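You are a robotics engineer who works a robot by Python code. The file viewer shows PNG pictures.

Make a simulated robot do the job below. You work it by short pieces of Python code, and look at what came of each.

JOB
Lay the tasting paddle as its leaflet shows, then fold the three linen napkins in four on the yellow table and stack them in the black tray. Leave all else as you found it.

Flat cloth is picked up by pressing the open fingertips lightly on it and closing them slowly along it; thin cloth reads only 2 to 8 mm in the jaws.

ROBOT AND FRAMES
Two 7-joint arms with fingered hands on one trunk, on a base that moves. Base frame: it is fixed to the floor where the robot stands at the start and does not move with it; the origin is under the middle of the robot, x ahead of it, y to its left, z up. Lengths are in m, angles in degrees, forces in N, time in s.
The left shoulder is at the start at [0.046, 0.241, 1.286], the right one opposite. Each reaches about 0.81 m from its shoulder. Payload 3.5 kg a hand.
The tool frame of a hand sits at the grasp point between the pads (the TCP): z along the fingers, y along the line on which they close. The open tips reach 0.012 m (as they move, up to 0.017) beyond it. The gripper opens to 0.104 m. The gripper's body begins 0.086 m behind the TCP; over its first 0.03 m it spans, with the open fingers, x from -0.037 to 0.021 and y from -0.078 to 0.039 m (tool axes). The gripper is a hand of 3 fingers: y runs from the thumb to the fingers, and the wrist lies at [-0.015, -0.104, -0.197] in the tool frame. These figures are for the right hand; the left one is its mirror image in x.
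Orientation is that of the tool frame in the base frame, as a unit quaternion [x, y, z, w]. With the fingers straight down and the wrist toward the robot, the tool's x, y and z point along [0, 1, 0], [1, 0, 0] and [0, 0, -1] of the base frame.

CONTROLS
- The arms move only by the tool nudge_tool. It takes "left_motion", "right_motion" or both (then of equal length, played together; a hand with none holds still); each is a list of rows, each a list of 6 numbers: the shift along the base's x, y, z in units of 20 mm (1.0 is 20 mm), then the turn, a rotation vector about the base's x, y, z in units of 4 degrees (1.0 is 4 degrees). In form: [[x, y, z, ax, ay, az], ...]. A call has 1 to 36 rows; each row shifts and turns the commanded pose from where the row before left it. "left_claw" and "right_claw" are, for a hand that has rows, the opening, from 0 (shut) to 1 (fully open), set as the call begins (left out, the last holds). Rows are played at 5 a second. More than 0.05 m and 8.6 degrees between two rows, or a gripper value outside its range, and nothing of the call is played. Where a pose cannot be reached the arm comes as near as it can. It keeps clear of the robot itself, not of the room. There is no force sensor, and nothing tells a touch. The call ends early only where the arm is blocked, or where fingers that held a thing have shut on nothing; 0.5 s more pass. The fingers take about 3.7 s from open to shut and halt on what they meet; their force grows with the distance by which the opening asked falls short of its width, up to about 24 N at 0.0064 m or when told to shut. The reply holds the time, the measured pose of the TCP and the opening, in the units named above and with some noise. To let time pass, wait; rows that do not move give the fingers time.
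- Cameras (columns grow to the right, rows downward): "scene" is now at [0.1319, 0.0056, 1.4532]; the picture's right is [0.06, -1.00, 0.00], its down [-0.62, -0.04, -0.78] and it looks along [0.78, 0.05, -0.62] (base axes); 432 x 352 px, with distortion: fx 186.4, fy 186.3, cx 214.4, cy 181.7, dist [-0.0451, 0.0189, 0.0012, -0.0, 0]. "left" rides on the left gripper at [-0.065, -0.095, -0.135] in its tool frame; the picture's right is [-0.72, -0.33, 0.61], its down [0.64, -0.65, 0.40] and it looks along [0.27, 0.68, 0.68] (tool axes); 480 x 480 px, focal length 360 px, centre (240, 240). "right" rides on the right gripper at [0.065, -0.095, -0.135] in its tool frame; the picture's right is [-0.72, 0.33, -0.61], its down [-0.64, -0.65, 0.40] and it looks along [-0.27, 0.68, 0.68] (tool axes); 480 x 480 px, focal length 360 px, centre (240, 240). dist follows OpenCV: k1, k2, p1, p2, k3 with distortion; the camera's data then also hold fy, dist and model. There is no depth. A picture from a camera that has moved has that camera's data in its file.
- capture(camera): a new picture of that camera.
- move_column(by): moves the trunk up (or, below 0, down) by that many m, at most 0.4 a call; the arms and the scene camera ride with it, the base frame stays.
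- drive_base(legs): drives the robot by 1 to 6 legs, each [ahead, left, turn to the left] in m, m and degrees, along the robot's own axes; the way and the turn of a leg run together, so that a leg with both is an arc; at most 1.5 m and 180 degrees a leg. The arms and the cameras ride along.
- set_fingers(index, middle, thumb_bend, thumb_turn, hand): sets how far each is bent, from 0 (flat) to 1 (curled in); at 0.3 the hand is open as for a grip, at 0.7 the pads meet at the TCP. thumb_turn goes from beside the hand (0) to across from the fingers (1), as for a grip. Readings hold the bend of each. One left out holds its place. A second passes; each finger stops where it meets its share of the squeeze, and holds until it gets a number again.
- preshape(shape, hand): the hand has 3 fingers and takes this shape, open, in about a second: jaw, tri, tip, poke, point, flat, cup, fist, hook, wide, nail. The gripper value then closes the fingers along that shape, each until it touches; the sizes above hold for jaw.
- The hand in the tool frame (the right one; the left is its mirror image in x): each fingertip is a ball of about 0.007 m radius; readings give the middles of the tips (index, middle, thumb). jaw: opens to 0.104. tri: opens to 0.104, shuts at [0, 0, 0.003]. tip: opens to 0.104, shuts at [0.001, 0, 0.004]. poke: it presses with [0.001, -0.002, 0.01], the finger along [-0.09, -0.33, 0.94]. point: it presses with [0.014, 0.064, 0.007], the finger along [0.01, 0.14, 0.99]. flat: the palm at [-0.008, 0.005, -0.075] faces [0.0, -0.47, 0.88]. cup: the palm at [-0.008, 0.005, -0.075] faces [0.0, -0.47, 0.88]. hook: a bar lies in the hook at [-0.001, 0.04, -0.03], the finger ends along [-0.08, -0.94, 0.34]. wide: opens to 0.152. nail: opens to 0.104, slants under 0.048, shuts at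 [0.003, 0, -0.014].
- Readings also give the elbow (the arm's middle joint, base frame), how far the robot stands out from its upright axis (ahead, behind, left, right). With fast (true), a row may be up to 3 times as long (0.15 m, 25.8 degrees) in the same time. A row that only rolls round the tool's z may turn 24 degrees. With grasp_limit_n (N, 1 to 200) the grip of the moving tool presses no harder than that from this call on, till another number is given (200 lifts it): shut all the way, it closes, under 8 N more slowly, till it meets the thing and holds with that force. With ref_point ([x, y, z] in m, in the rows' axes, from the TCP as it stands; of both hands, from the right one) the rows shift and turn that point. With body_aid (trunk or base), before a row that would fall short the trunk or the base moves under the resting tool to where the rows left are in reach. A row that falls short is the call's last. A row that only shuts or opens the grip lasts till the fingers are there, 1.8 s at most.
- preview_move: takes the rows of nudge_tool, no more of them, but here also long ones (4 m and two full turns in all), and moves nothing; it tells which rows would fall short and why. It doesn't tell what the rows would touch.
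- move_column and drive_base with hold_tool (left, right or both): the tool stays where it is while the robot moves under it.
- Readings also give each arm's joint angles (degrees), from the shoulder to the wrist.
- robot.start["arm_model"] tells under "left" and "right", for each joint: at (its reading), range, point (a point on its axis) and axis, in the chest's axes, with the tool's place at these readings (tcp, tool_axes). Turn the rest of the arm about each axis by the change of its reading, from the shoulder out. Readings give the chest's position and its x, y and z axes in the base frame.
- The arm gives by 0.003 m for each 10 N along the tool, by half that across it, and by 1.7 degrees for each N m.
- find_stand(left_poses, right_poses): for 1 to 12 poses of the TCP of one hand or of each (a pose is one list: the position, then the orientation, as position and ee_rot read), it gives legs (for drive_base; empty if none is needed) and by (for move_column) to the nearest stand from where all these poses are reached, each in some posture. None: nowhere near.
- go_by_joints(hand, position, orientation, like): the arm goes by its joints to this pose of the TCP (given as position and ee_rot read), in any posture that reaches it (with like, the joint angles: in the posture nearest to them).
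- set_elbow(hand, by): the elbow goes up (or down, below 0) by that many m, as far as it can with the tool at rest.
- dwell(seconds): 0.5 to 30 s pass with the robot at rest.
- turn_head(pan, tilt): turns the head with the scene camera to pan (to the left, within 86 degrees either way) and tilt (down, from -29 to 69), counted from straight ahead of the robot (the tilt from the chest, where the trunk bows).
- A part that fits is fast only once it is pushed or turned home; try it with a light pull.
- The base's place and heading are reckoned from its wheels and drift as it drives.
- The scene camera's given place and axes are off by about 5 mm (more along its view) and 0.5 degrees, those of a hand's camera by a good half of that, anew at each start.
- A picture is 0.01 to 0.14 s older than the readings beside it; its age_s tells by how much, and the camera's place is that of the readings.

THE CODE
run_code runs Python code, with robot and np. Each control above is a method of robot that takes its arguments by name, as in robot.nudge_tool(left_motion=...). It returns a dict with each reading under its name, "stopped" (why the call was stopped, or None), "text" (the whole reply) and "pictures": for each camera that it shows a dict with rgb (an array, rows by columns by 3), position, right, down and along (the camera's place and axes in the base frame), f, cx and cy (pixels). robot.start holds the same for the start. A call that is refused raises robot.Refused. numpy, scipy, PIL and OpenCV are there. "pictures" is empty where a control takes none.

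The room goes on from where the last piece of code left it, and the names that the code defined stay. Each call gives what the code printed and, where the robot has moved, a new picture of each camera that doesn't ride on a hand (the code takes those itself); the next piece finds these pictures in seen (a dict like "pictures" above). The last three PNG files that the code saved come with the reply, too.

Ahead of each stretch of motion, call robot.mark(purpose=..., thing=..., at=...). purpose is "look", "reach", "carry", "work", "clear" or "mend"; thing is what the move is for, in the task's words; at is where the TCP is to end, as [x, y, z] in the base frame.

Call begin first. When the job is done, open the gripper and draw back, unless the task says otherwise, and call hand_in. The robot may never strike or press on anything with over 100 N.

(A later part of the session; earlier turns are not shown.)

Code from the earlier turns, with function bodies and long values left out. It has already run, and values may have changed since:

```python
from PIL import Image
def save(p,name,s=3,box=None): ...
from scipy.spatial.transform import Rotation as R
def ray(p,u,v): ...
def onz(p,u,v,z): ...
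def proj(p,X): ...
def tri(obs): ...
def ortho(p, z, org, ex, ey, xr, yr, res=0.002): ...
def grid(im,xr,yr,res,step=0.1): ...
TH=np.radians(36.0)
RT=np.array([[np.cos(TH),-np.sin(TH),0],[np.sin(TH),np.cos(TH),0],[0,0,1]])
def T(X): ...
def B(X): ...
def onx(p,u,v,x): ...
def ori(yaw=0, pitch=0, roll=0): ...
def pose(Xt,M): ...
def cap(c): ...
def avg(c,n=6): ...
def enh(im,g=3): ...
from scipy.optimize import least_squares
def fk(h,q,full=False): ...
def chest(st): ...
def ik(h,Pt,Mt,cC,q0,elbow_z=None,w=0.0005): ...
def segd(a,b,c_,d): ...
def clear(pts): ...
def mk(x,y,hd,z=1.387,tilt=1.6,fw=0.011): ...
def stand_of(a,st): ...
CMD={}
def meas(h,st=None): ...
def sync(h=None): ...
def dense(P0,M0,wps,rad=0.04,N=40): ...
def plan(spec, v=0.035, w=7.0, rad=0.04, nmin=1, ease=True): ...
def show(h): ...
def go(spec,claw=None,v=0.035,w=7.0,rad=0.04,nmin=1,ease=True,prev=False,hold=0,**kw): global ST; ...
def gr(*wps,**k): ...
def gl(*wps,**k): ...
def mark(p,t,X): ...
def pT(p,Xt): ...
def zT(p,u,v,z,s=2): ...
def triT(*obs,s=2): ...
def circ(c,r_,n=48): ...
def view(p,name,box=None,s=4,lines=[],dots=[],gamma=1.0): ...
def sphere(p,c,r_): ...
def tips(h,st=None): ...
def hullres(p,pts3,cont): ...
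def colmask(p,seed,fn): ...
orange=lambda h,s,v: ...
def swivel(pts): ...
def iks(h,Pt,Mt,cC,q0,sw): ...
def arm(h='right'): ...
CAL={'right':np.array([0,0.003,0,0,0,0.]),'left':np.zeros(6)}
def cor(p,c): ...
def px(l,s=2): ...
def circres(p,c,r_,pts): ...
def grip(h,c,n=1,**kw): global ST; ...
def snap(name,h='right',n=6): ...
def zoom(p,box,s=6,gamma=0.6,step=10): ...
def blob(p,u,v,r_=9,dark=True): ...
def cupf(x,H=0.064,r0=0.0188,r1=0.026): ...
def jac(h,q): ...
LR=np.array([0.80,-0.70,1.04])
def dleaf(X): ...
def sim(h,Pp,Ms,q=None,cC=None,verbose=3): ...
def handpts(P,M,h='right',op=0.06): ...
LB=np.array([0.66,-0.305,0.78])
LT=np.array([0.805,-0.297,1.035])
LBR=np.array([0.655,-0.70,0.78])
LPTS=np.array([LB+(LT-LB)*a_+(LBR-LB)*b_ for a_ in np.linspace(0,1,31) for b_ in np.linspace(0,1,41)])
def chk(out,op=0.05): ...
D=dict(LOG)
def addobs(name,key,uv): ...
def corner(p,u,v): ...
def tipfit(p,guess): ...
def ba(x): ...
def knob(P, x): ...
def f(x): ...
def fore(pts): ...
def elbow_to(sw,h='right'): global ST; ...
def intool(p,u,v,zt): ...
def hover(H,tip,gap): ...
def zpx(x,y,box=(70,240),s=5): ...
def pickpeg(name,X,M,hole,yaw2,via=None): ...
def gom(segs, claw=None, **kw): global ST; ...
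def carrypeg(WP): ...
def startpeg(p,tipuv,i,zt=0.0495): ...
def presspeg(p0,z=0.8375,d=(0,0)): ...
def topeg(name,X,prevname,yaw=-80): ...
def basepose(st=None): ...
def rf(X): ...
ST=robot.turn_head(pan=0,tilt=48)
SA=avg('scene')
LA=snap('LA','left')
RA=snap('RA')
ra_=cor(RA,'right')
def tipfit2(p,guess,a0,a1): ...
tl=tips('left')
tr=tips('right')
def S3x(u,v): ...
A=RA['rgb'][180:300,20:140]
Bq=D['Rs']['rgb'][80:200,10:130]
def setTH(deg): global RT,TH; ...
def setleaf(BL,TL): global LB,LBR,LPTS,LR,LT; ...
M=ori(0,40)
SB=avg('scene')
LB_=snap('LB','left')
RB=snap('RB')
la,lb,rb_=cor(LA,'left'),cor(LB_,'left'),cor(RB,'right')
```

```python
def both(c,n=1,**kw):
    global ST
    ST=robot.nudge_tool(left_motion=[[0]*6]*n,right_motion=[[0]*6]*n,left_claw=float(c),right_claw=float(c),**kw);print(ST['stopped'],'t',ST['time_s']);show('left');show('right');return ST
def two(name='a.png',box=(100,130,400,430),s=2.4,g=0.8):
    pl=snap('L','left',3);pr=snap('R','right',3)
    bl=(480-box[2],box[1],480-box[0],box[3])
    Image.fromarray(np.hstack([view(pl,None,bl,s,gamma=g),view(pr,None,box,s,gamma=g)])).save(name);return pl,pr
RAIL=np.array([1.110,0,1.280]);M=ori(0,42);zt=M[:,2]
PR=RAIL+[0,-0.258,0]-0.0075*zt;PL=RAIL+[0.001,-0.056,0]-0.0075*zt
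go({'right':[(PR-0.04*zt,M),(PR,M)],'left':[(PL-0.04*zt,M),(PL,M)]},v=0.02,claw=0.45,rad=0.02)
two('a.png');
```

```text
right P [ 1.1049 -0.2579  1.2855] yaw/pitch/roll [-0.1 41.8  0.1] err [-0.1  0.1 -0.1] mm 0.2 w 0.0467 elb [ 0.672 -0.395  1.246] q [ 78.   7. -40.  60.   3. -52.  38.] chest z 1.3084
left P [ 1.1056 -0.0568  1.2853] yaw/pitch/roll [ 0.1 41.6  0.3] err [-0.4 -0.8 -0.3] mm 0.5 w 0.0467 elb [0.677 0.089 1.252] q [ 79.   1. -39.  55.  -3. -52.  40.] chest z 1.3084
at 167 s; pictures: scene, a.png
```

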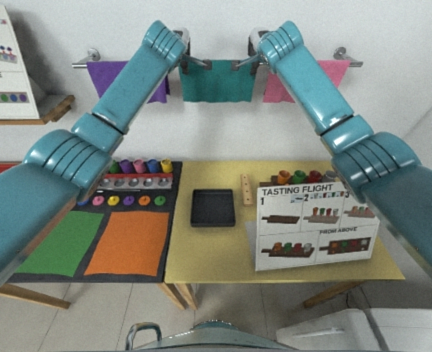

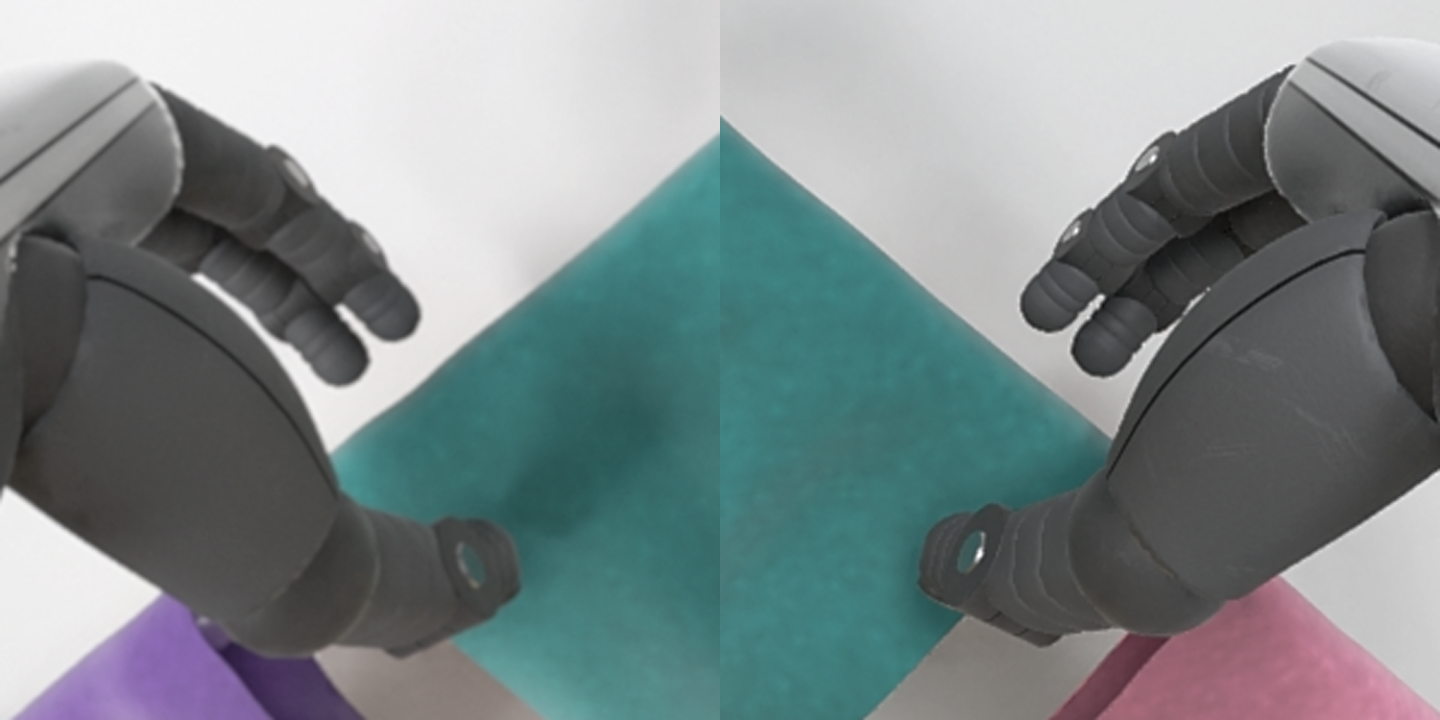

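```python
both(0,grasp_limit_n=4)
print(ST['left_fingertips'],ST['right_fingertips'])
two('a.png');
```

```text
None t 169.1
left P [ 1.1027 -0.0574  1.2917] yaw/pitch/roll [ 0.  42.1  0.2] err [-3.2 -1.4  6.1] mm 0.2 w 0.0062 elb [0.677 0.089 1.253] q [ 79.   1. -39.  55.  -3. -52.  40.] chest z 1.3086
right P [ 1.1013 -0.257   1.291 ] yaw/pitch/roll [-0.1 42.2  0.1] err [-3.7  1.   5.4] mm 0.3 w 0.0054 elb [ 0.672 -0.395  1.247] q [ 78.   7. -40.  60.   3. -52.  38.] chest z 1.3086
[[-0.0056, 0.0084, 0.0052], [0.0105, 0.0084, 0.0037], [-0.0001, -0.013, 0.0035]] [[0.0048, 0.011, 0.0048], [-0.0115, 0.0111, 0.0037], [-0.0002, -0.0134, 0.0038]]
at 171 s; pictures: scene, a.png
```

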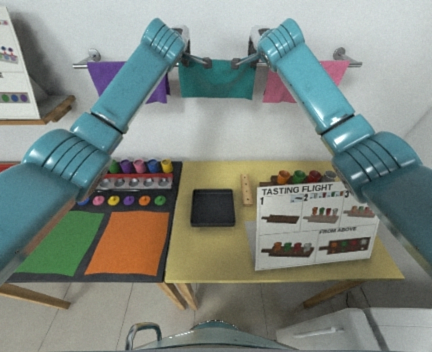

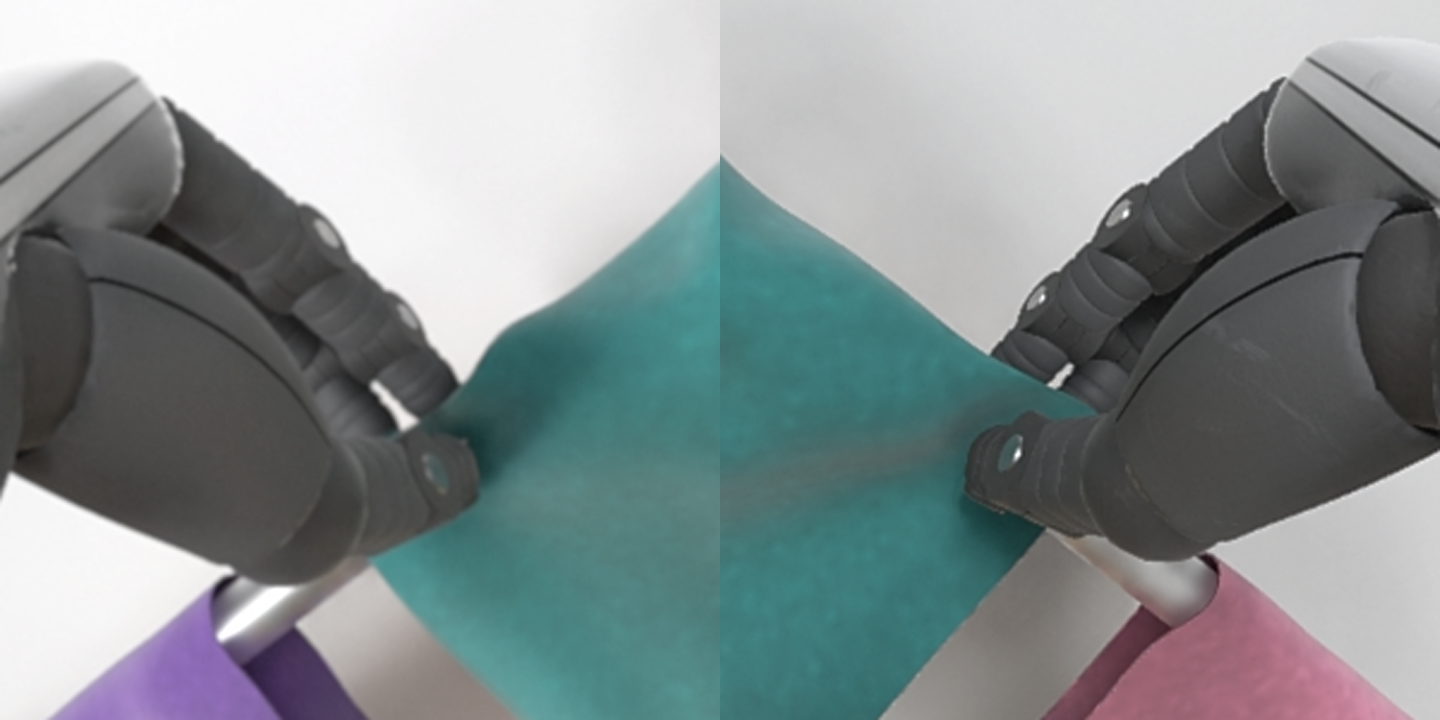

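```python
mark('carry','teal linen napkin',(0.66,-0.22,0.80))
go({'right':[(PR-0.012*zt,M),(PR-0.015*zt+[0,0,0.02],M)],'left':[(PL-0.012*zt,M),(PL-0.015*zt+[0,0,0.02],M)]},v=0.008,rad=0.005,grasp_limit_n=15)
print(ST['left_fingertips'],ST['right_fingertips'])
two('a.png',(0,130,400,480),1.8);
```

```text
right P [ 1.0947 -0.2578  1.3172] yaw/pitch/roll [-0.1 41.8  0.1] err [-0.2  0.2  0.5] mm 0.2 w 0.0014 elb [ 0.675 -0.397  1.259] q [ 80.   7. -39.  62.   5. -56.  36.] chest z 1.3084
left P [ 1.0959 -0.0562  1.3166] yaw/pitch/roll [ 0.1 41.8  0.1] err [-0.  -0.2 -0.1] mm 0.3 w 0.0 elb [0.678 0.092 1.263] q [ 81.   1. -38.  58.  -0. -56.  38.] chest z 1.3084
[[-0.0056, 0.0026, 0.0035], [0.0118, 0.003, 0.0015], [0.0012, -0.0088, 0.0015]] [[0.0059, 0.0059, 0.0041], [-0.0106, 0.0082, 0.0029], [0.0007, -0.0076, 0.0028]]
at 174 s; pictures: scene, a.png
```

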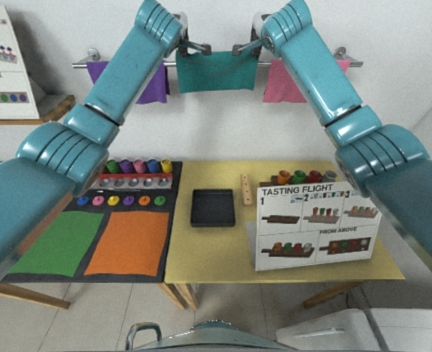

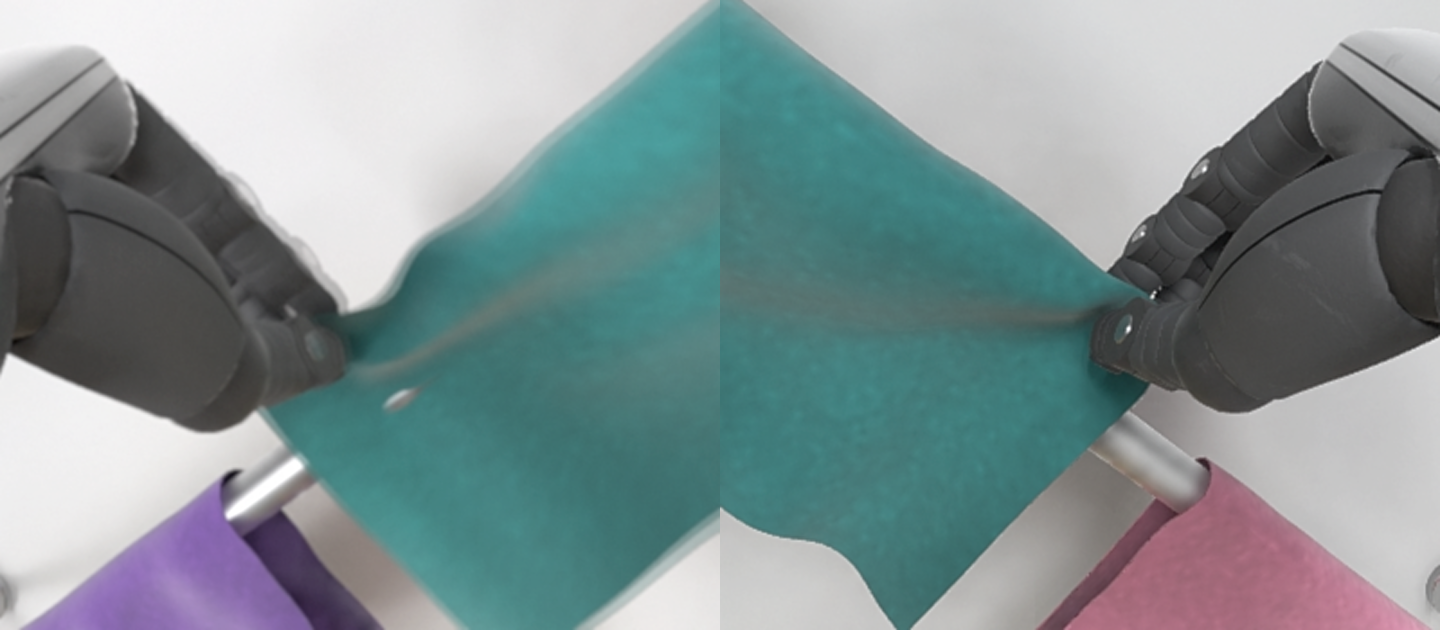

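```python
two('b.png',(0,130,400,480),1.8)
PR,PL=CMD['right'][0],CMD['left'][0]
M2=ori(0,35)
W={'right':[((1.10,PR[1],1.425),M2),((1.03,PR[1],1.435),M2)],'left':[((1.10,PL[1],1.425),M2),((1.03,PL[1],1.435),M2)]}
go(W,prev=True,v=0.02,rad=0.02)
go(W,v=0.02,rad=0.02)
print(ST['left_fingertips'],ST['right_fingertips'])
two('a.png',(0,0,480,480),1.5);
```

```text
10 every row is in reach
left fingertips at the last pose, as now bent (base frame): [[0.886, 0.538, 1.433], [0.878, 0.548, 1.434], [0.874, 0.536, 1.428]]
right fingertips at the last pose, as now bent (base frame): [[0.998, 0.379, 1.436], [1.007, 0.366, 1.437], [0.991, 0.368, 1.429]]
right P [ 1.0298 -0.258   1.435 ] yaw/pitch/roll [ 0.  35.   0.1] err [-0.2  0.   0. ] mm 0.2 w 0.0 elb [ 0.677 -0.397  1.338] q [ 95.   7. -36.  66.  18. -78.  30.] chest z 1.3095
left P [ 1.03   -0.0562  1.4344] yaw/pitch/roll [ 0.2 34.9  0. ] err [ 0.  -0.2 -0.6] mm 0.2 w 0.0 elb [0.676 0.117 1.366] q [101.   6. -50.  61.  24. -76.  40.] chest z 1.3095
[[-0.0022, 0.0027, 0.0045], [0.0102, 0.0023, 0.0027], [0.0024, -0.0094, 0.0028]] [[0.0038, 0.0061, 0.0048], [-0.0111, 0.0069, 0.0031], [-0.0003, -0.008, 0.0033]]
at 178 s; pictures: scene, b.png, a.png
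```

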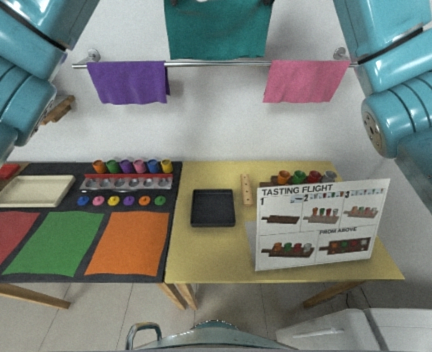

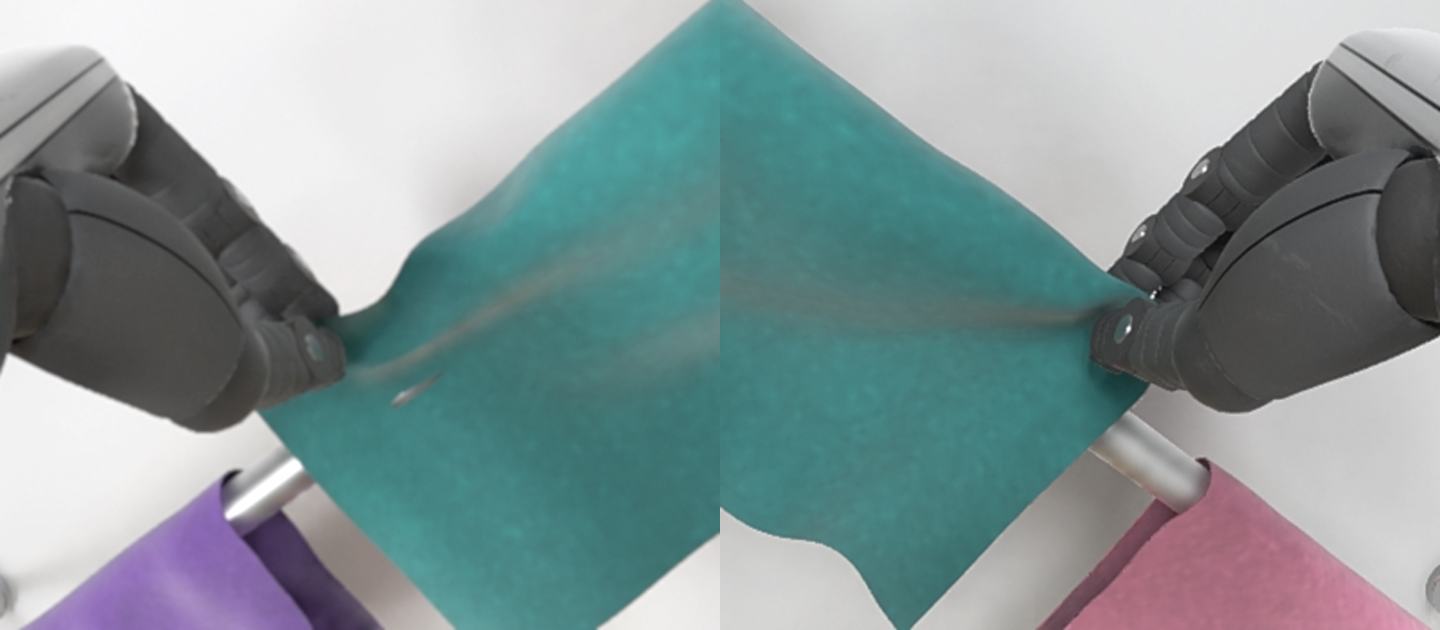

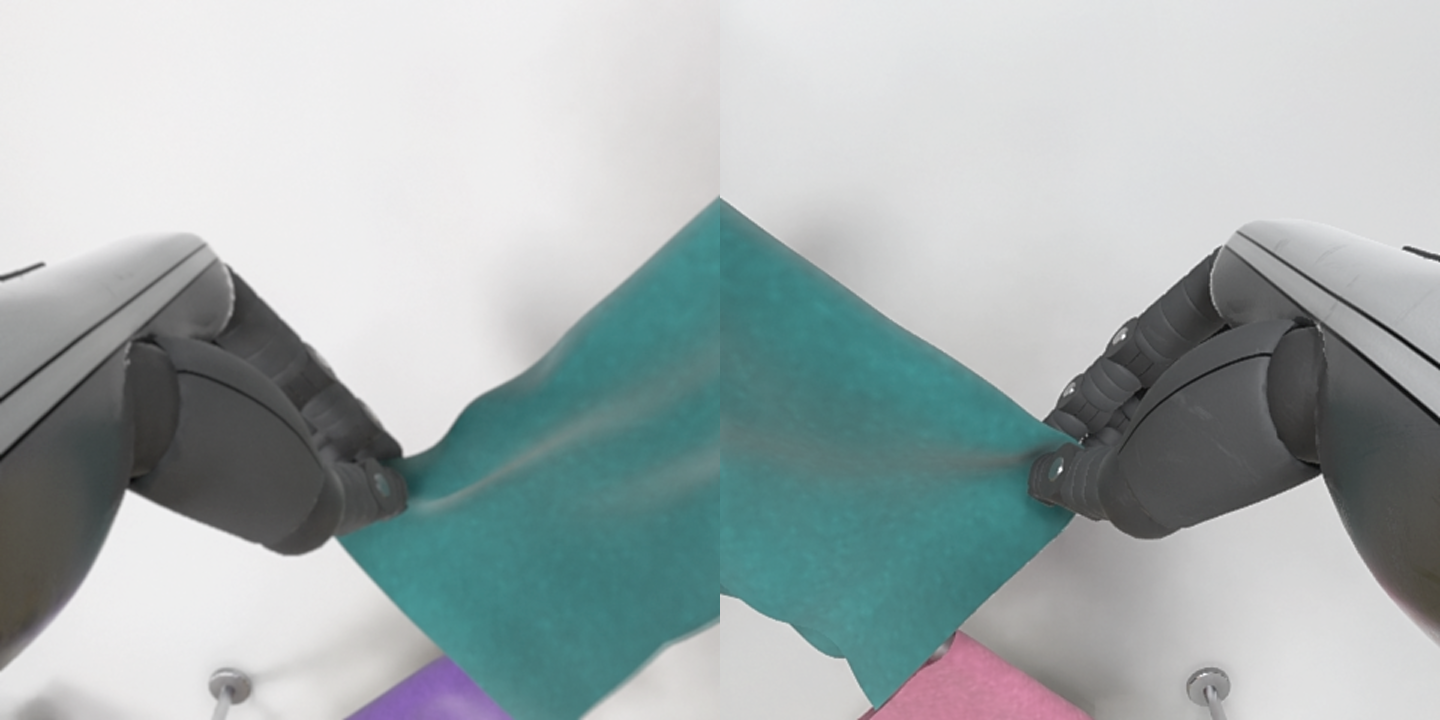

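```python
for z in (0.9,1.0,1.1): print('belly',zT(SB,216,325,z,1),'handle',zT(SB,140,325,z,1))
def laypath(dx=0,yc=-0.108,pitch=35,xe=0.665,half=0.101):
    M=ori(0,pitch);W={}
    for h,sg in (('right',-1),('left',1)):
        y=yc+sg*half
        W[h]=[((0.90+dx,y+0.01,1.22),M),((xe+0.15+dx,y+0.005,0.98),M),((xe+0.145+dx,y,0.905),M),((xe+dx,y,0.806),M)]
    return W
for dx,pitch in ((0,35),(0,15),(0.05,35),(0.09,35)):
    out=plan(laypath(dx,pitch=pitch),v=0.04,rad=0.02)
    a=robot.preview_move(left_motion=out['left'][0].tolist(),right_motion=out['right'][0].tolist());print(dx,pitch,a['text'][:420])
out=plan(laypath(0),v=0.04,rad=0.02);cC=chest(ST);cC=(cC[0]-[0.08,0,0],cC[1])
print([round(float(dleaf(handpts(p,m,op=0.012))),3) for p,m in zip(*out['right'][1:])])
```

```text
belly [ 0.4935 -0.1393  0.9   ] handle [0.4938 0.0446 0.9   ]
belly [ 0.4866 -0.1386  1.    ] handle [0.4869 0.0125 1.    ]
belly [ 0.4798 -0.1379  1.1   ] handle [ 0.48   -0.0197  1.1   ]
0 35 every row is in reach
left fingertips at the last pose, as now bent (base frame): [[0.557, 0.372, 0.804], [0.55, 0.381, 0.805], [0.546, 0.369, 0.799]]
right fingertips at the last pose, as now bent (base frame): [[0.67, 0.212, 0.807], [0.679, 0.2, 0.808], [0.663, 0.202, 0.8]]
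0 15 every row is in reach
left fingertips at the last pose, as now bent (base frame): [[0.557, 0.371, 0.803], [0.55, 0.381, 0.804], [0.544, 0.368, 0.802]]
right fingertips at the last pose, as now bent (base frame): [[0.67, 0.212, 0.804], [0.679, 0.2, 0.806], [0.661, 0.201, 0.802]]
0.05 35 every row is in reach
left fingertips at the last pose, as now bent (base frame): [[0.598, 0.399, 0.804], [0.591, 0.409, 0.805], [0.586, 0.397, 0.799]]
right fingertips at the last pose, as now bent (base frame): [[0.711, 0.24, 0.807], [0.72, 0.228, 0.808], [0.703, 0.23, 0.8]]
0.09 35 every row is in reach
left fingertips at the last pose, as now bent (base frame): [[0.631, 0.422, 0.805], [0.624, 0.432, 0.805], [0.619, 0.42, 0.799]]
right fingertips at the last pose, as now bent (base frame): [[0.744, 0.262, 0.807], [0.753, 0.25, 0.808], [0.737, 0.252, 0.8]]
[0.438, 0.418, 0.383, 0.347, 0.31, 0.273, 0.237, 0.202, 0.166, 0.129, 0.094, 0.063, 0.046, 0.049, 0.041, 0.025, 0.022, 0.028, 0.04, 0.048, 0.048, 0.048]
at 178 s; pictures: scene
```

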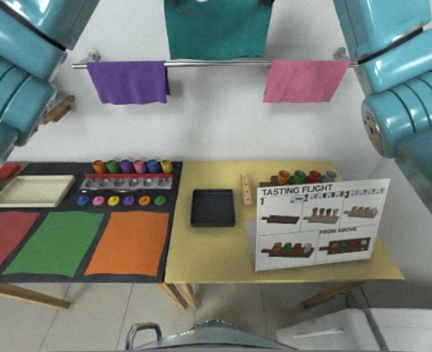

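```python
def drive_to(x,y,h,**kw):
    global ST
    b0,hd=basepose();th=h-hd;d=R.from_euler('z',-hd,degrees=True).apply(np.array([x,y,0])-b0)
    v_=R.from_euler('z',-th/2,degrees=True).apply(d)/np.sinc(np.radians(th)/2/np.pi)
    if abs(th)<0.7: th=0;v_=d
    ST=robot.drive_base(legs=[[float(v_[0]),float(v_[1]),float(th)]],**kw);sync();print(ST['stopped'],basepose());show('left');show('right')
mark('carry','teal linen napkin',(0.665,-0.209,0.806))
drive_to(0.258,-0.13,-0.4)
M=ori(0,35);yc=-0.106;hf=0.101
W={h:[((0.86,yc+sg*hf+0.01,1.22),M),((0.805,yc+sg*hf+0.005,1.0),M),((0.805,yc+sg*hf,0.935),M)] for h,sg in (('right',-1),('left',1))}
out=go(W,prev=True,v=0.035,rad=0.05);sim('right',*out['right'][1:],verbose=3)
go(W,v=0.035,rad=0.05)
pl,pr=two('a.png',(0,0,480,480),1.5);SC=avg('scene');save(SC,'s.png',6,(130,160,310,310))
```

```text
None (array([ 0.2547, -0.1289,  0.    ]), np.float64(-0.10000000000000142))
left P [ 0.9505 -0.0504  1.4354] yaw/pitch/roll [ 0.  34.9  0.1] err [0. 0. 0.] mm 0.0 w 0.0 elb [0.597 0.122 1.367] q [101.   6. -50.  61.  24. -76.  40.] chest z 1.3096
right P [ 0.9504 -0.2519  1.4359] yaw/pitch/roll [ 0.2 35.   0.2] err [0. 0. 0.] mm 0.0 w 0.0 elb [ 0.598 -0.39   1.339] q [ 95.   7. -36.  65.  18. -78.  29.] chest z 1.3096
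17 every row is in reach
left fingertips at the last pose, as now bent (base frame): [[0.672, 0.454, 0.933], [0.665, 0.463, 0.934], [0.66, 0.451, 0.928]]
right fingertips at the last pose, as now bent (base frame): [[0.785, 0.294, 0.935], [0.794, 0.281, 0.936], [0.777, 0.283, 0.928]]
0 [ 0.95  -0.252  1.436] [ 95.   7. -36.  65.  18. -78.  29.] err 0.000 sw 41 elb [ 0.6  -0.39  1.34] leaf: fore 0.374 hand 0.424 cam 0.464
3 [ 0.918 -0.232  1.359] [ 82.  11. -39.  85.  13. -83.  37.] err 0.000 sw 43 elb [ 0.59 -0.41  1.27] leaf: fore 0.322 hand 0.342 cam 0.396
6 [ 0.88  -0.209  1.268] [ 68.  13. -44. 100.   4. -86.  45.] err 0.000 sw 45 elb [ 0.58 -0.42  1.2 ] leaf: fore 0.292 hand 0.249 cam 0.326
9 [ 0.848 -0.198  1.174] [ 55.  16. -51. 108.  -6. -83.  53.] err 0.000 sw 46 elb [ 0.54 -0.43  1.14] leaf: fore 0.279 hand 0.158 cam 0.264
12 [ 0.824 -0.2    1.076] [ 43.  20. -56. 109. -17. -75.  61.] err 0.000 sw 46 elb [ 0.5  -0.45  1.09] leaf: fore 0.242 hand 0.077 cam 0.218
15 [ 0.805 -0.204  0.977] [ 34.  21. -61. 101. -29. -65.  72.] err 0.000 sw 45 elb [ 0.46 -0.45  1.06] leaf: fore 0.204 hand 0.062 cam 0.188
17 [ 0.805 -0.207  0.935] [ 31.  20. -62.  94. -35. -60.  78.] err 0.000 sw 45 elb [ 0.45 -0.45  1.06] leaf: fore 0.181 hand 0.058 cam 0.171
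right P [ 0.806  -0.207   0.9352] yaw/pitch/roll [ 0.2 35.   0.2] err [ 1.  -0.   0.2] mm 0.3 w 0.0 elb [ 0.446 -0.451  1.058] q [ 32.  20. -62.  94. -34. -60.  78.] chest z 1.3094
left P [ 0.8054 -0.0046  0.9345] yaw/pitch/roll [ 0.1 34.8  0. ] err [ 0.4  0.4 -0.5] mm 0.2 w 0.0 elb [0.458 0.243 1.086] q [ 37.  31. -69.  99. -30. -61.  86.] chest z 1.3094
at 185 s; pictures: scene, a.png, s.png
```

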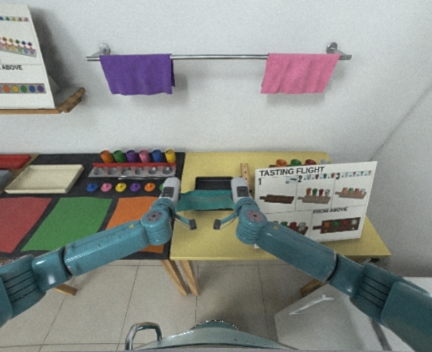

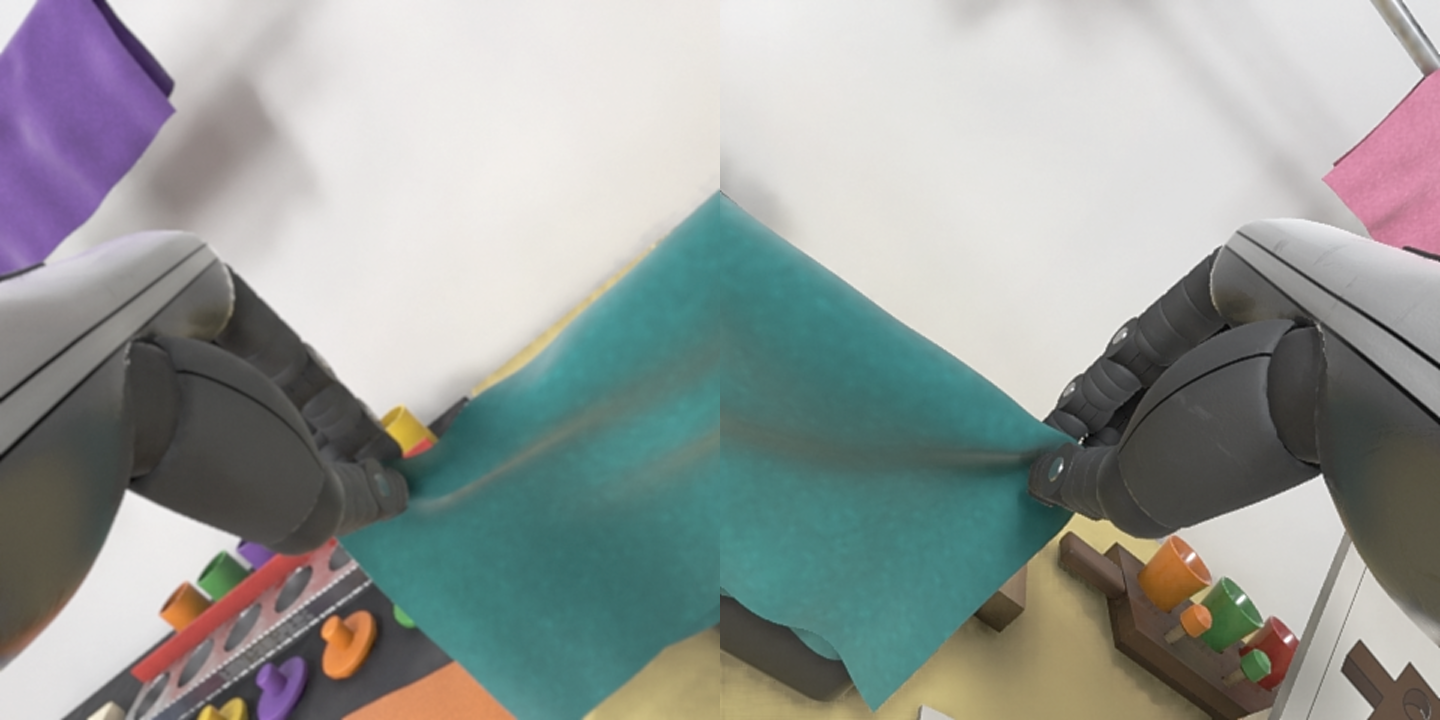

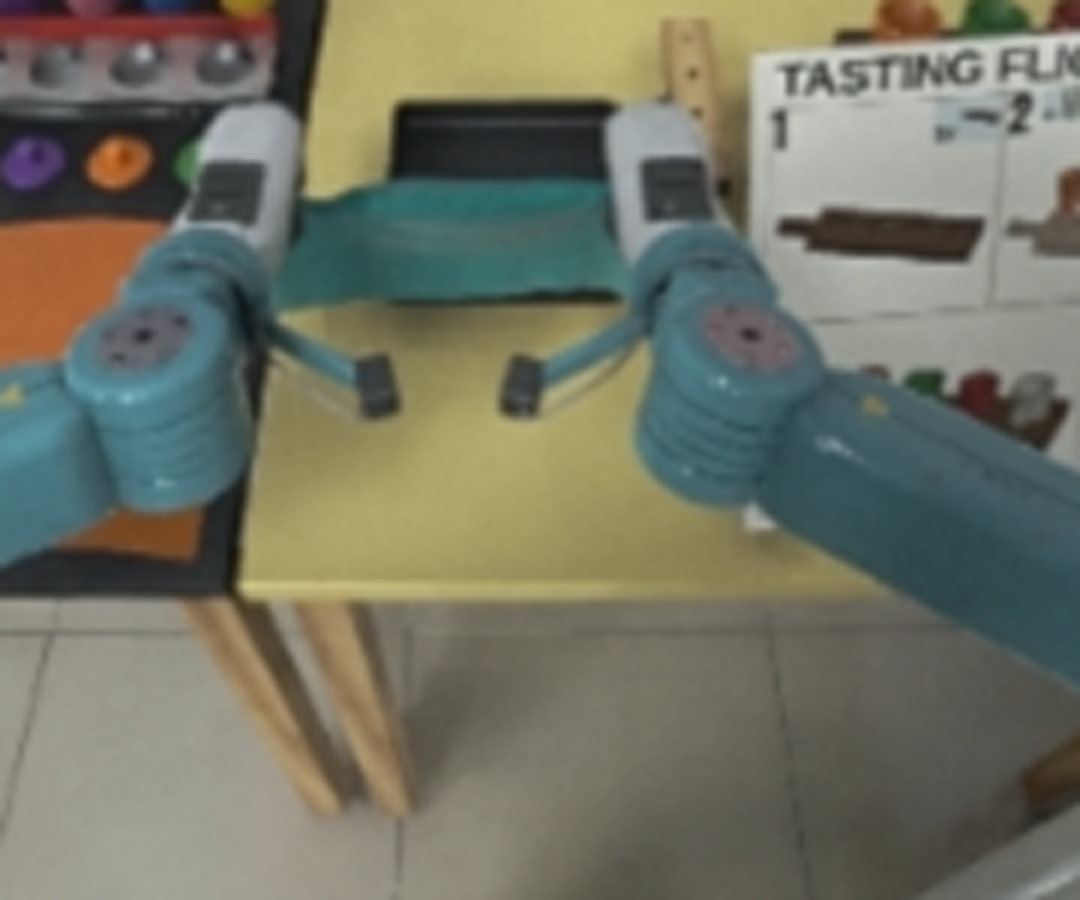

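```python
W={h:[((0.795,yc+sg*hf,0.900),M),((0.745,yc+sg*hf,0.852),M),((0.69,yc+sg*hf,0.818),M),((0.662,yc+sg*hf,0.807),M)] for h,sg in (('right',-1),('left',1))}
out=go(W,prev=True,v=0.016,rad=0.02);sim('right',*out['right'][1:],verbose=6)
go(W,v=0.016,rad=0.02)
pl,pr=two('a.png',(0,0,480,480),1.5);SC=avg('scene');save(SC,'s.png',6,(130,160,310,310))
```

```text
14 every row is in reach
left fingertips at the last pose, as now bent (base frame): [[0.554, 0.372, 0.805], [0.547, 0.382, 0.806], [0.542, 0.37, 0.8]]
right fingertips at the last pose, as now bent (base frame): [[0.667, 0.212, 0.807], [0.676, 0.2, 0.809], [0.66, 0.202, 0.8]]
0 [ 0.805 -0.207  0.935] [ 32.  20. -62.  94. -35. -60.  78.] err 0.000 sw 46 elb [ 0.45 -0.45  1.06] leaf: fore 0.181 hand 0.058 cam 0.171
6 [ 0.758 -0.207  0.865] [ 24.  20. -65.  89. -48. -58.  90.] err 0.000 sw 42 elb [ 0.41 -0.45  1.04] leaf: fore 0.183 hand 0.062 cam 0.174
12 [ 0.68  -0.207  0.814] [ 14.  21. -70.  88. -60. -61. 100.] err 0.000 sw 35 elb [ 0.36 -0.45  1.02] leaf: fore 0.220 hand 0.069 cam 0.203
14 [ 0.662 -0.207  0.807] [ 12.  21. -71.  88. -63. -62. 102.] err 0.000 sw 33 elb [ 0.35 -0.45  1.02] leaf: fore 0.231 hand 0.069 cam 0.212
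right P [ 0.6635 -0.2075  0.807 ] yaw/pitch/roll [ 0.2 35.   0.1] err [ 1.5 -0.5  0. ] mm 0.2 w 0.0 elb [ 0.352 -0.453  1.023] q [ 12.  21. -71.  88. -63. -62. 102.] chest z 1.3097
left P [ 0.6622 -0.0051  0.8068] yaw/pitch/roll [ 0.1 34.7 -0. ] err [ 0.2 -0.1 -0.2] mm 0.3 w 0.0 elb [0.371 0.239 1.043] q [ 17.  30. -78.  92. -58. -66. 108.] chest z 1.3097
at 188 s; pictures: scene, a.png, s.png
```

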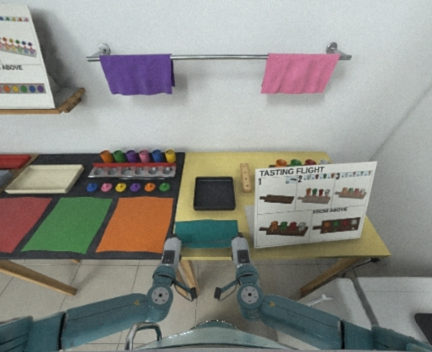

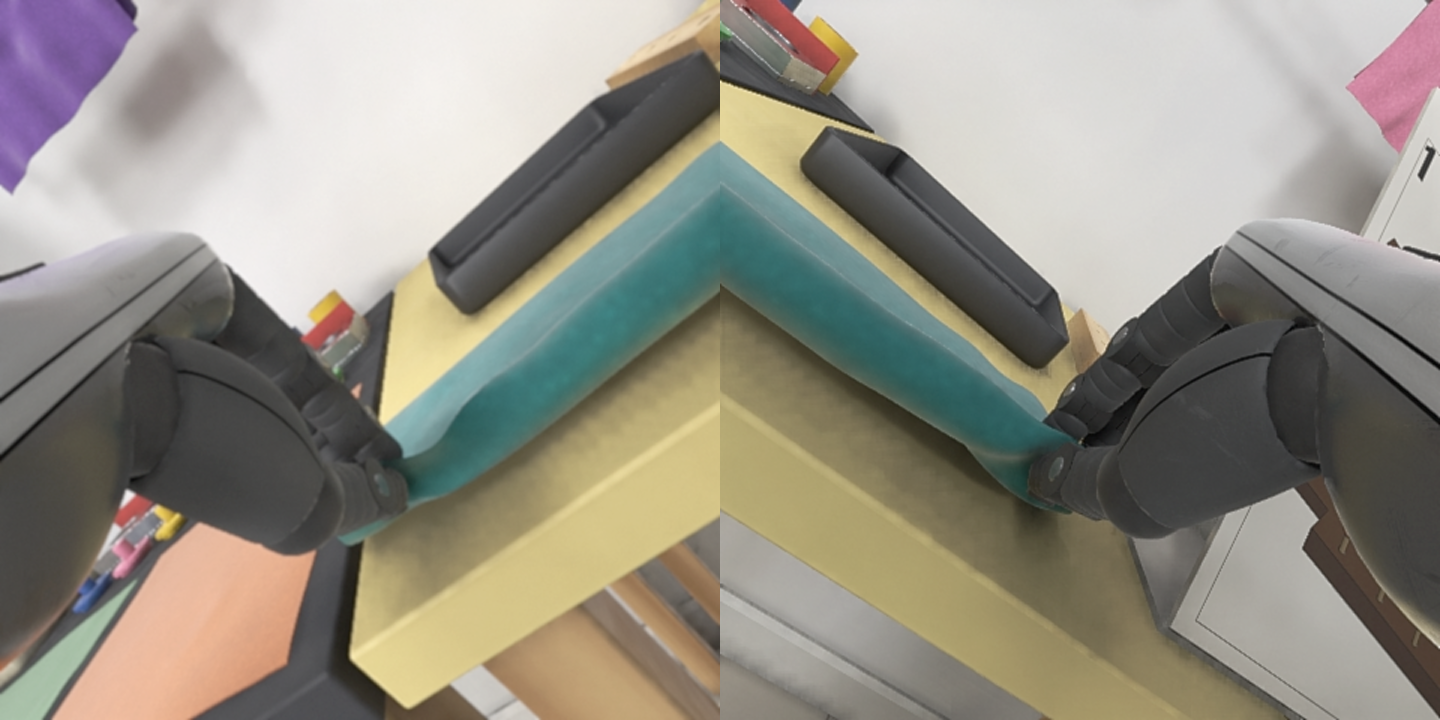

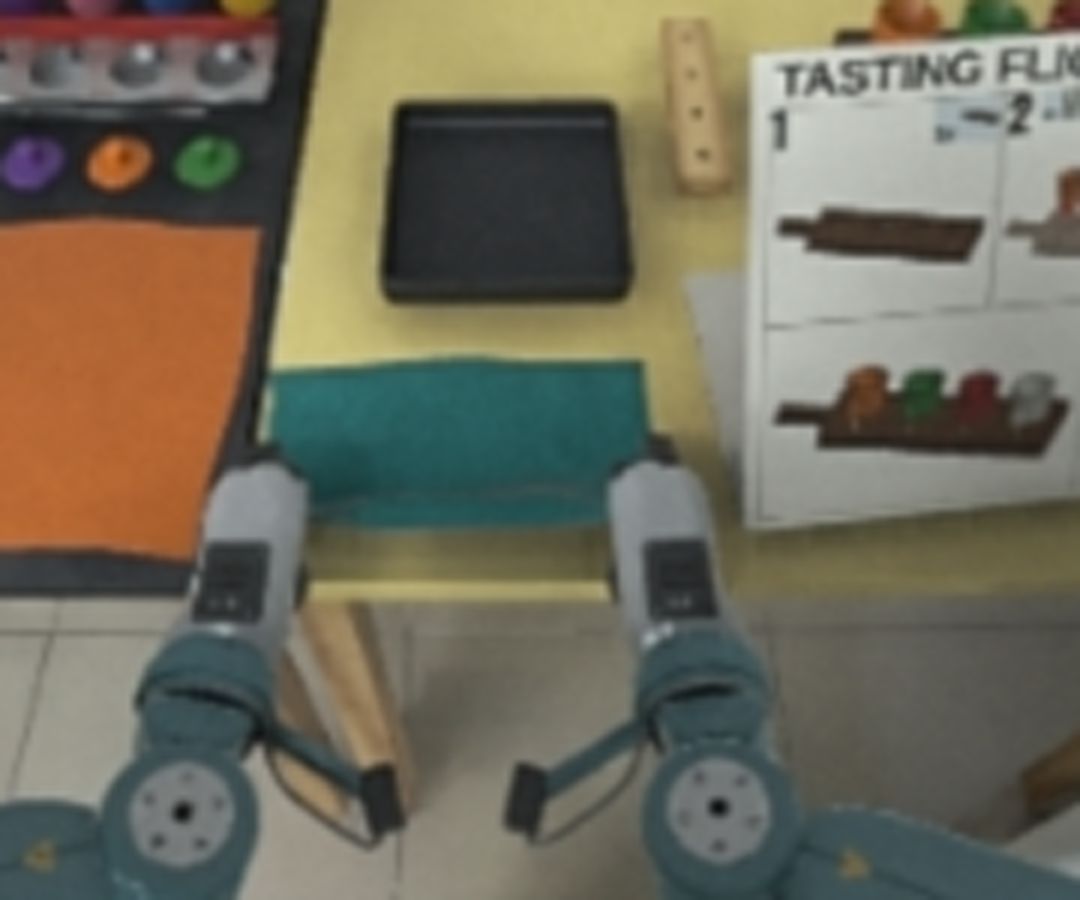

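```python
mark('clear','teal linen napkin',(0.63,-0.207,0.86))
both(0.24)
two('b.png',(0,130,400,480),1.8)
W={h:[((0.635,yc+sg*hf,0.815),M),((0.62,yc+sg*hf,0.865),M)] for h,sg in (('right',-1),('left',1))}
go(W,v=0.018,rad=0.015)
pl,pr=two('a.png',(0,0,480,480),1.5);SC=avg('scene');save(SC,'s.png',6,(130,160,310,310))
```

```text
None t 189.0
left P [ 0.6626 -0.0051  0.8068] yaw/pitch/roll [ 0.1 34.8  0. ] err [ 0.6 -0.1 -0.2] mm 0.2 w 0.0262 elb [0.372 0.238 1.043] q [ 17.  30. -78.  92. -58. -65. 108.] chest z 1.3097
right P [ 0.6637 -0.2073  0.8071] yaw/pitch/roll [ 0.2 35.   0.2] err [ 1.7 -0.3  0.1] mm 0.3 w 0.0248 elb [ 0.352 -0.453  1.023] q [ 13.  21. -71.  88. -62. -62. 102.] chest z 1.3097
right P [ 0.6212 -0.2068  0.8655] yaw/pitch/roll [ 0.2 34.9  0.1] err [1.2 0.2 0.5] mm 0.3 w 0.0251 elb [ 0.328 -0.479  1.028] q [  8.  26. -71. 107. -61. -70.  91.] chest z 1.3097
left P [ 0.6202 -0.0049  0.865 ] yaw/pitch/roll [ 0.1 34.7 -0. ] err [0.2 0.1 0. ] mm 0.3 w 0.0267 elb [0.352 0.267 1.054] q [ 14.  36. -78. 111. -57. -74.  98.] chest z 1.3097
at 191 s; pictures: scene, b.png, a.png, s.png
```

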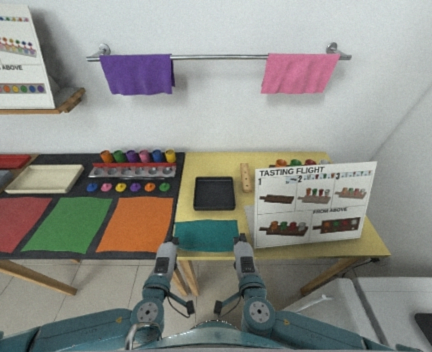

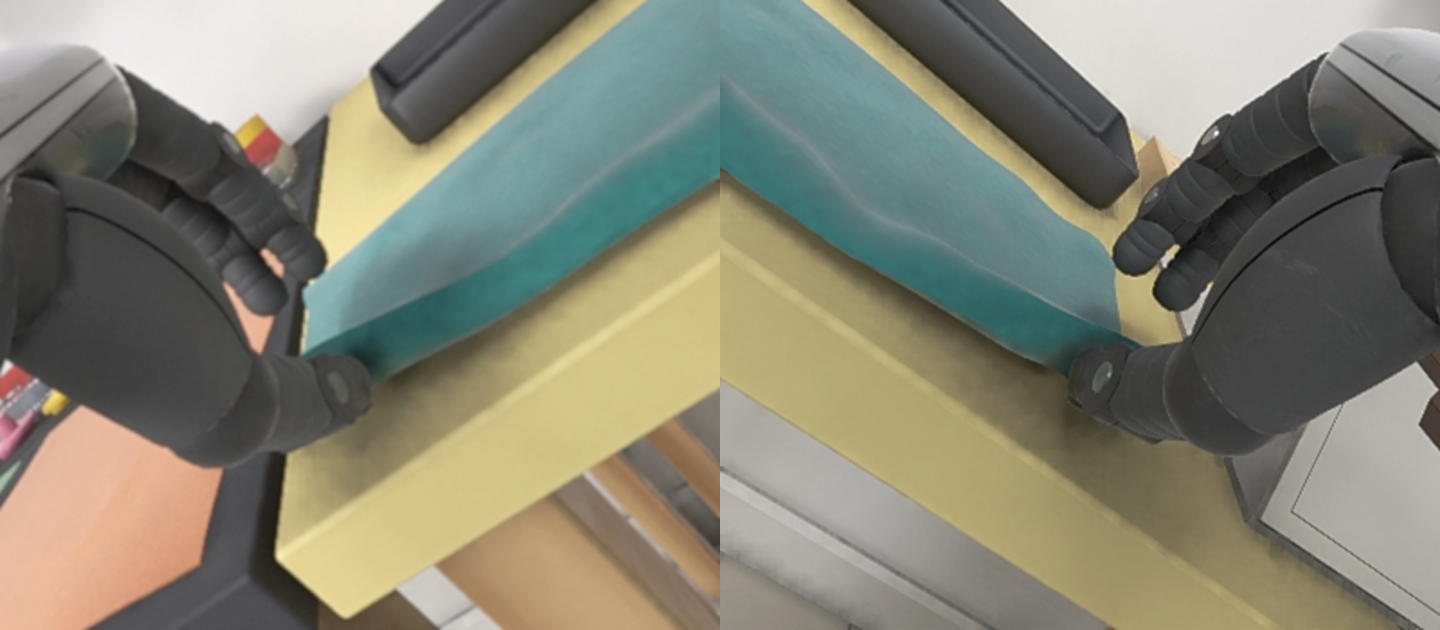

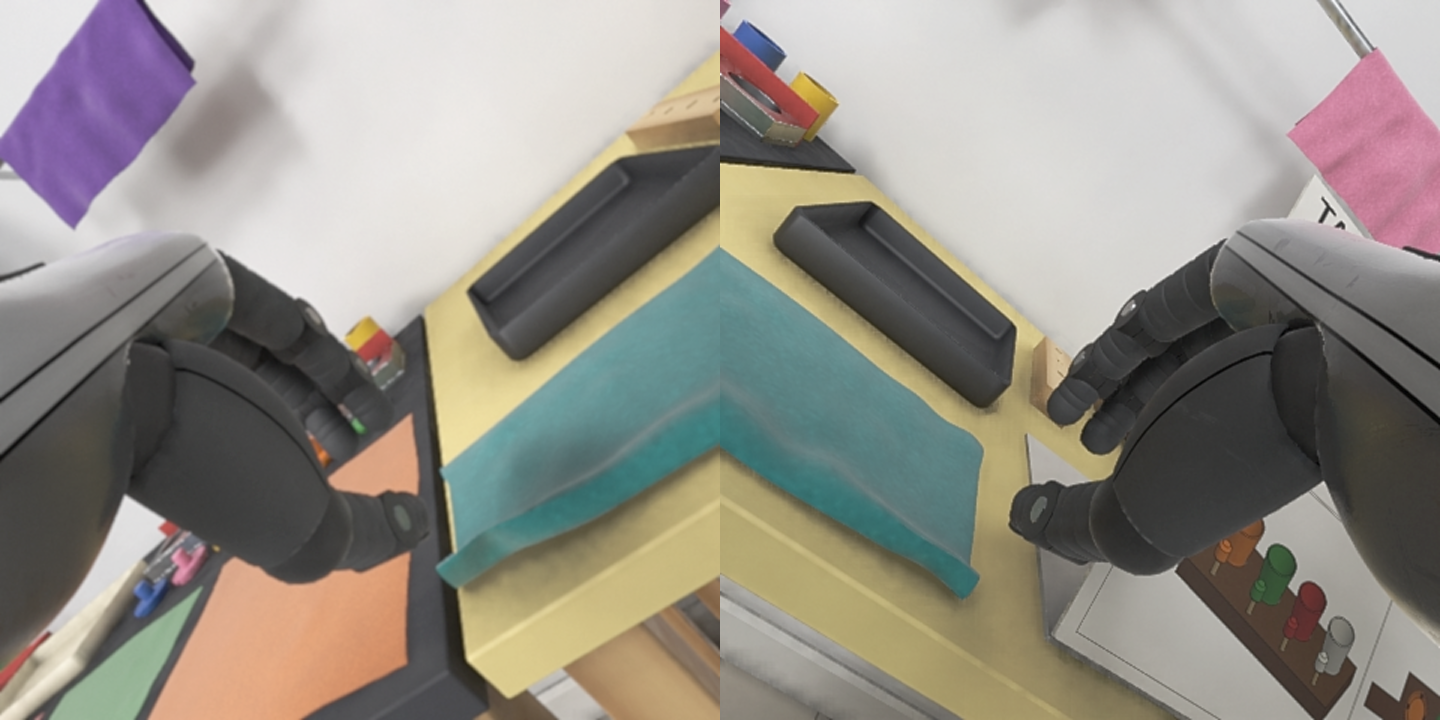

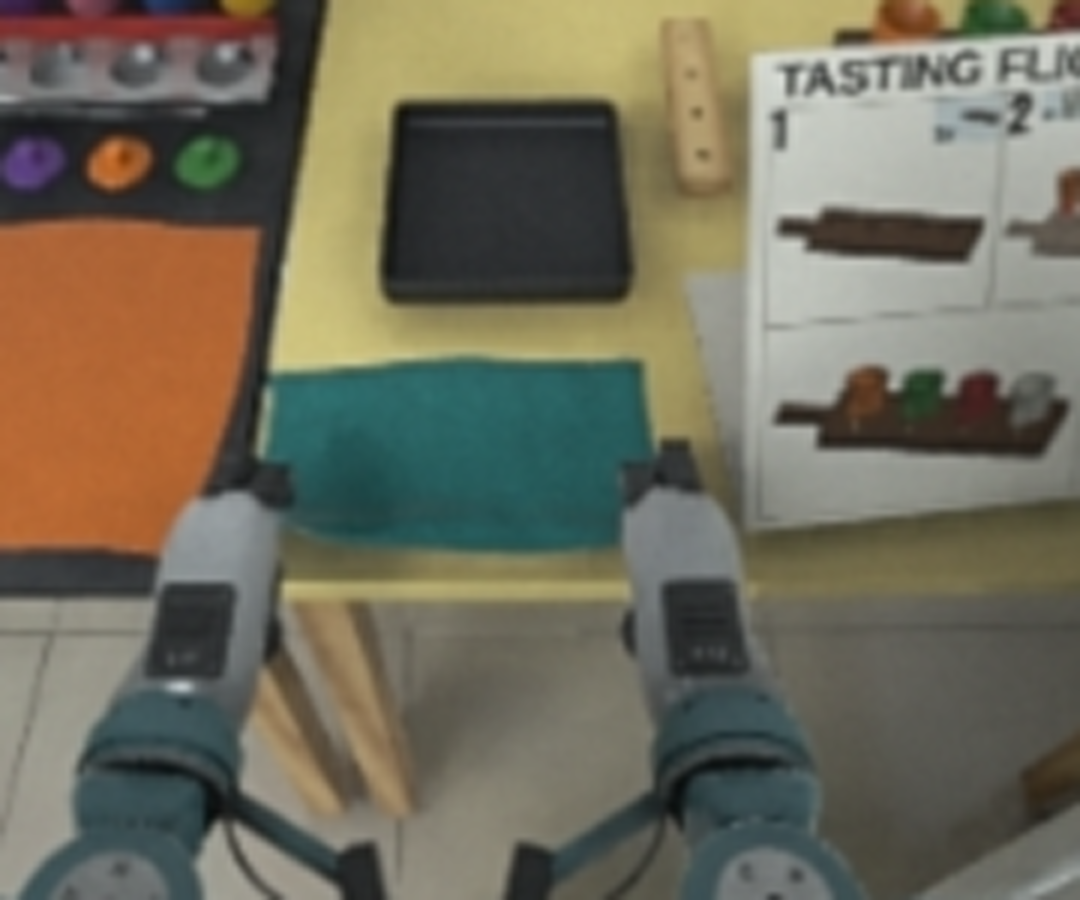

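```python
ZT=0.7825
pr_,pl_=cor(pr,'right'),cor(pl,'left')
for z in (0.787,0.793):
    print(z,'BR',zT(pr_,260,438,z,1.5),'FR',zT(pr_,243,598,z,1.5),'BL',zT(pl_,441,470,z,1.5),'FL',zT(pl_,456,590,z,1.5))
def sz(x,y,z=0.788,p=None,box=(130,160),s=6): return T(onz(p or SC,box[0]+(x+0.5)/s-0.5,box[1]+(y+0.5)/s-0.5,z))
print('scene',sz(272,374),sz(641,361),sz(460,358),sz(480,551))
print('table corner',zT(pl_,472,657,ZT,1.5),'flap',zT(pr_,306,434,ZT+0.001,1.5),'leaf BL',zT(pr_,335,641,ZT+0.002,1.5),'scene flap',sz(686,275,ZT),sz(747,530,ZT),'TL',sz(752,52,1.035))
print('tray',zT(pr_,264,407,ZT,1.5),zT(pl_,517,360,ZT,1.5),sz(383,285,0.81),sz(634,285,0.81),sz(396,101,0.81),sz(618,101,0.81))
def topview(p,name=None,z=0.79,xr=(0.58,1.04),yr=(-0.32,0.08),res=0.0005):
    im=grid(ortho(p,z,(0,0),RT[:2,0],RT[:2,1],xr,yr,res),xr,yr,res,0.05)
    if name: Image.fromarray(im).save(name)
    return im
topview(SC,'s.png');
```

```text
0.787 BR [ 0.7747 -0.22    0.787 ] FR [ 0.6403 -0.2272  0.787 ] BL [0.7557 0.0251 0.787 ] FL [0.6544 0.0249 0.787 ]
0.793 BR [ 0.7606 -0.2166  0.793 ] FR [ 0.6323 -0.2235  0.793 ] BL [0.7427 0.0209 0.793 ] FL [0.646  0.0207 0.793 ]
scene [0.7619 0.0298 0.788 ] [ 0.7706 -0.2218  0.788 ] [ 0.7738 -0.0978  0.788 ] [ 0.6395 -0.1129  0.788 ]
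table corner [0.6236 0.0246 0.7825] flap [ 0.8427 -0.2607  0.7835] leaf BL [ 0.6538 -0.2797  0.7845] scene flap [ 0.8453 -0.2617  0.7825] [ 0.6534 -0.2786  0.7825] TL [ 0.8183 -0.2653  1.035 ]
tray [ 0.8343 -0.2206  0.7825] [ 0.8308 -0.0465  0.7825] [ 0.8193 -0.0437  0.81  ] [ 0.8181 -0.219   0.81  ] [ 0.9967 -0.042   0.81  ] [ 0.9956 -0.2205  0.81  ]
at 191 s; pictures: s.png
```

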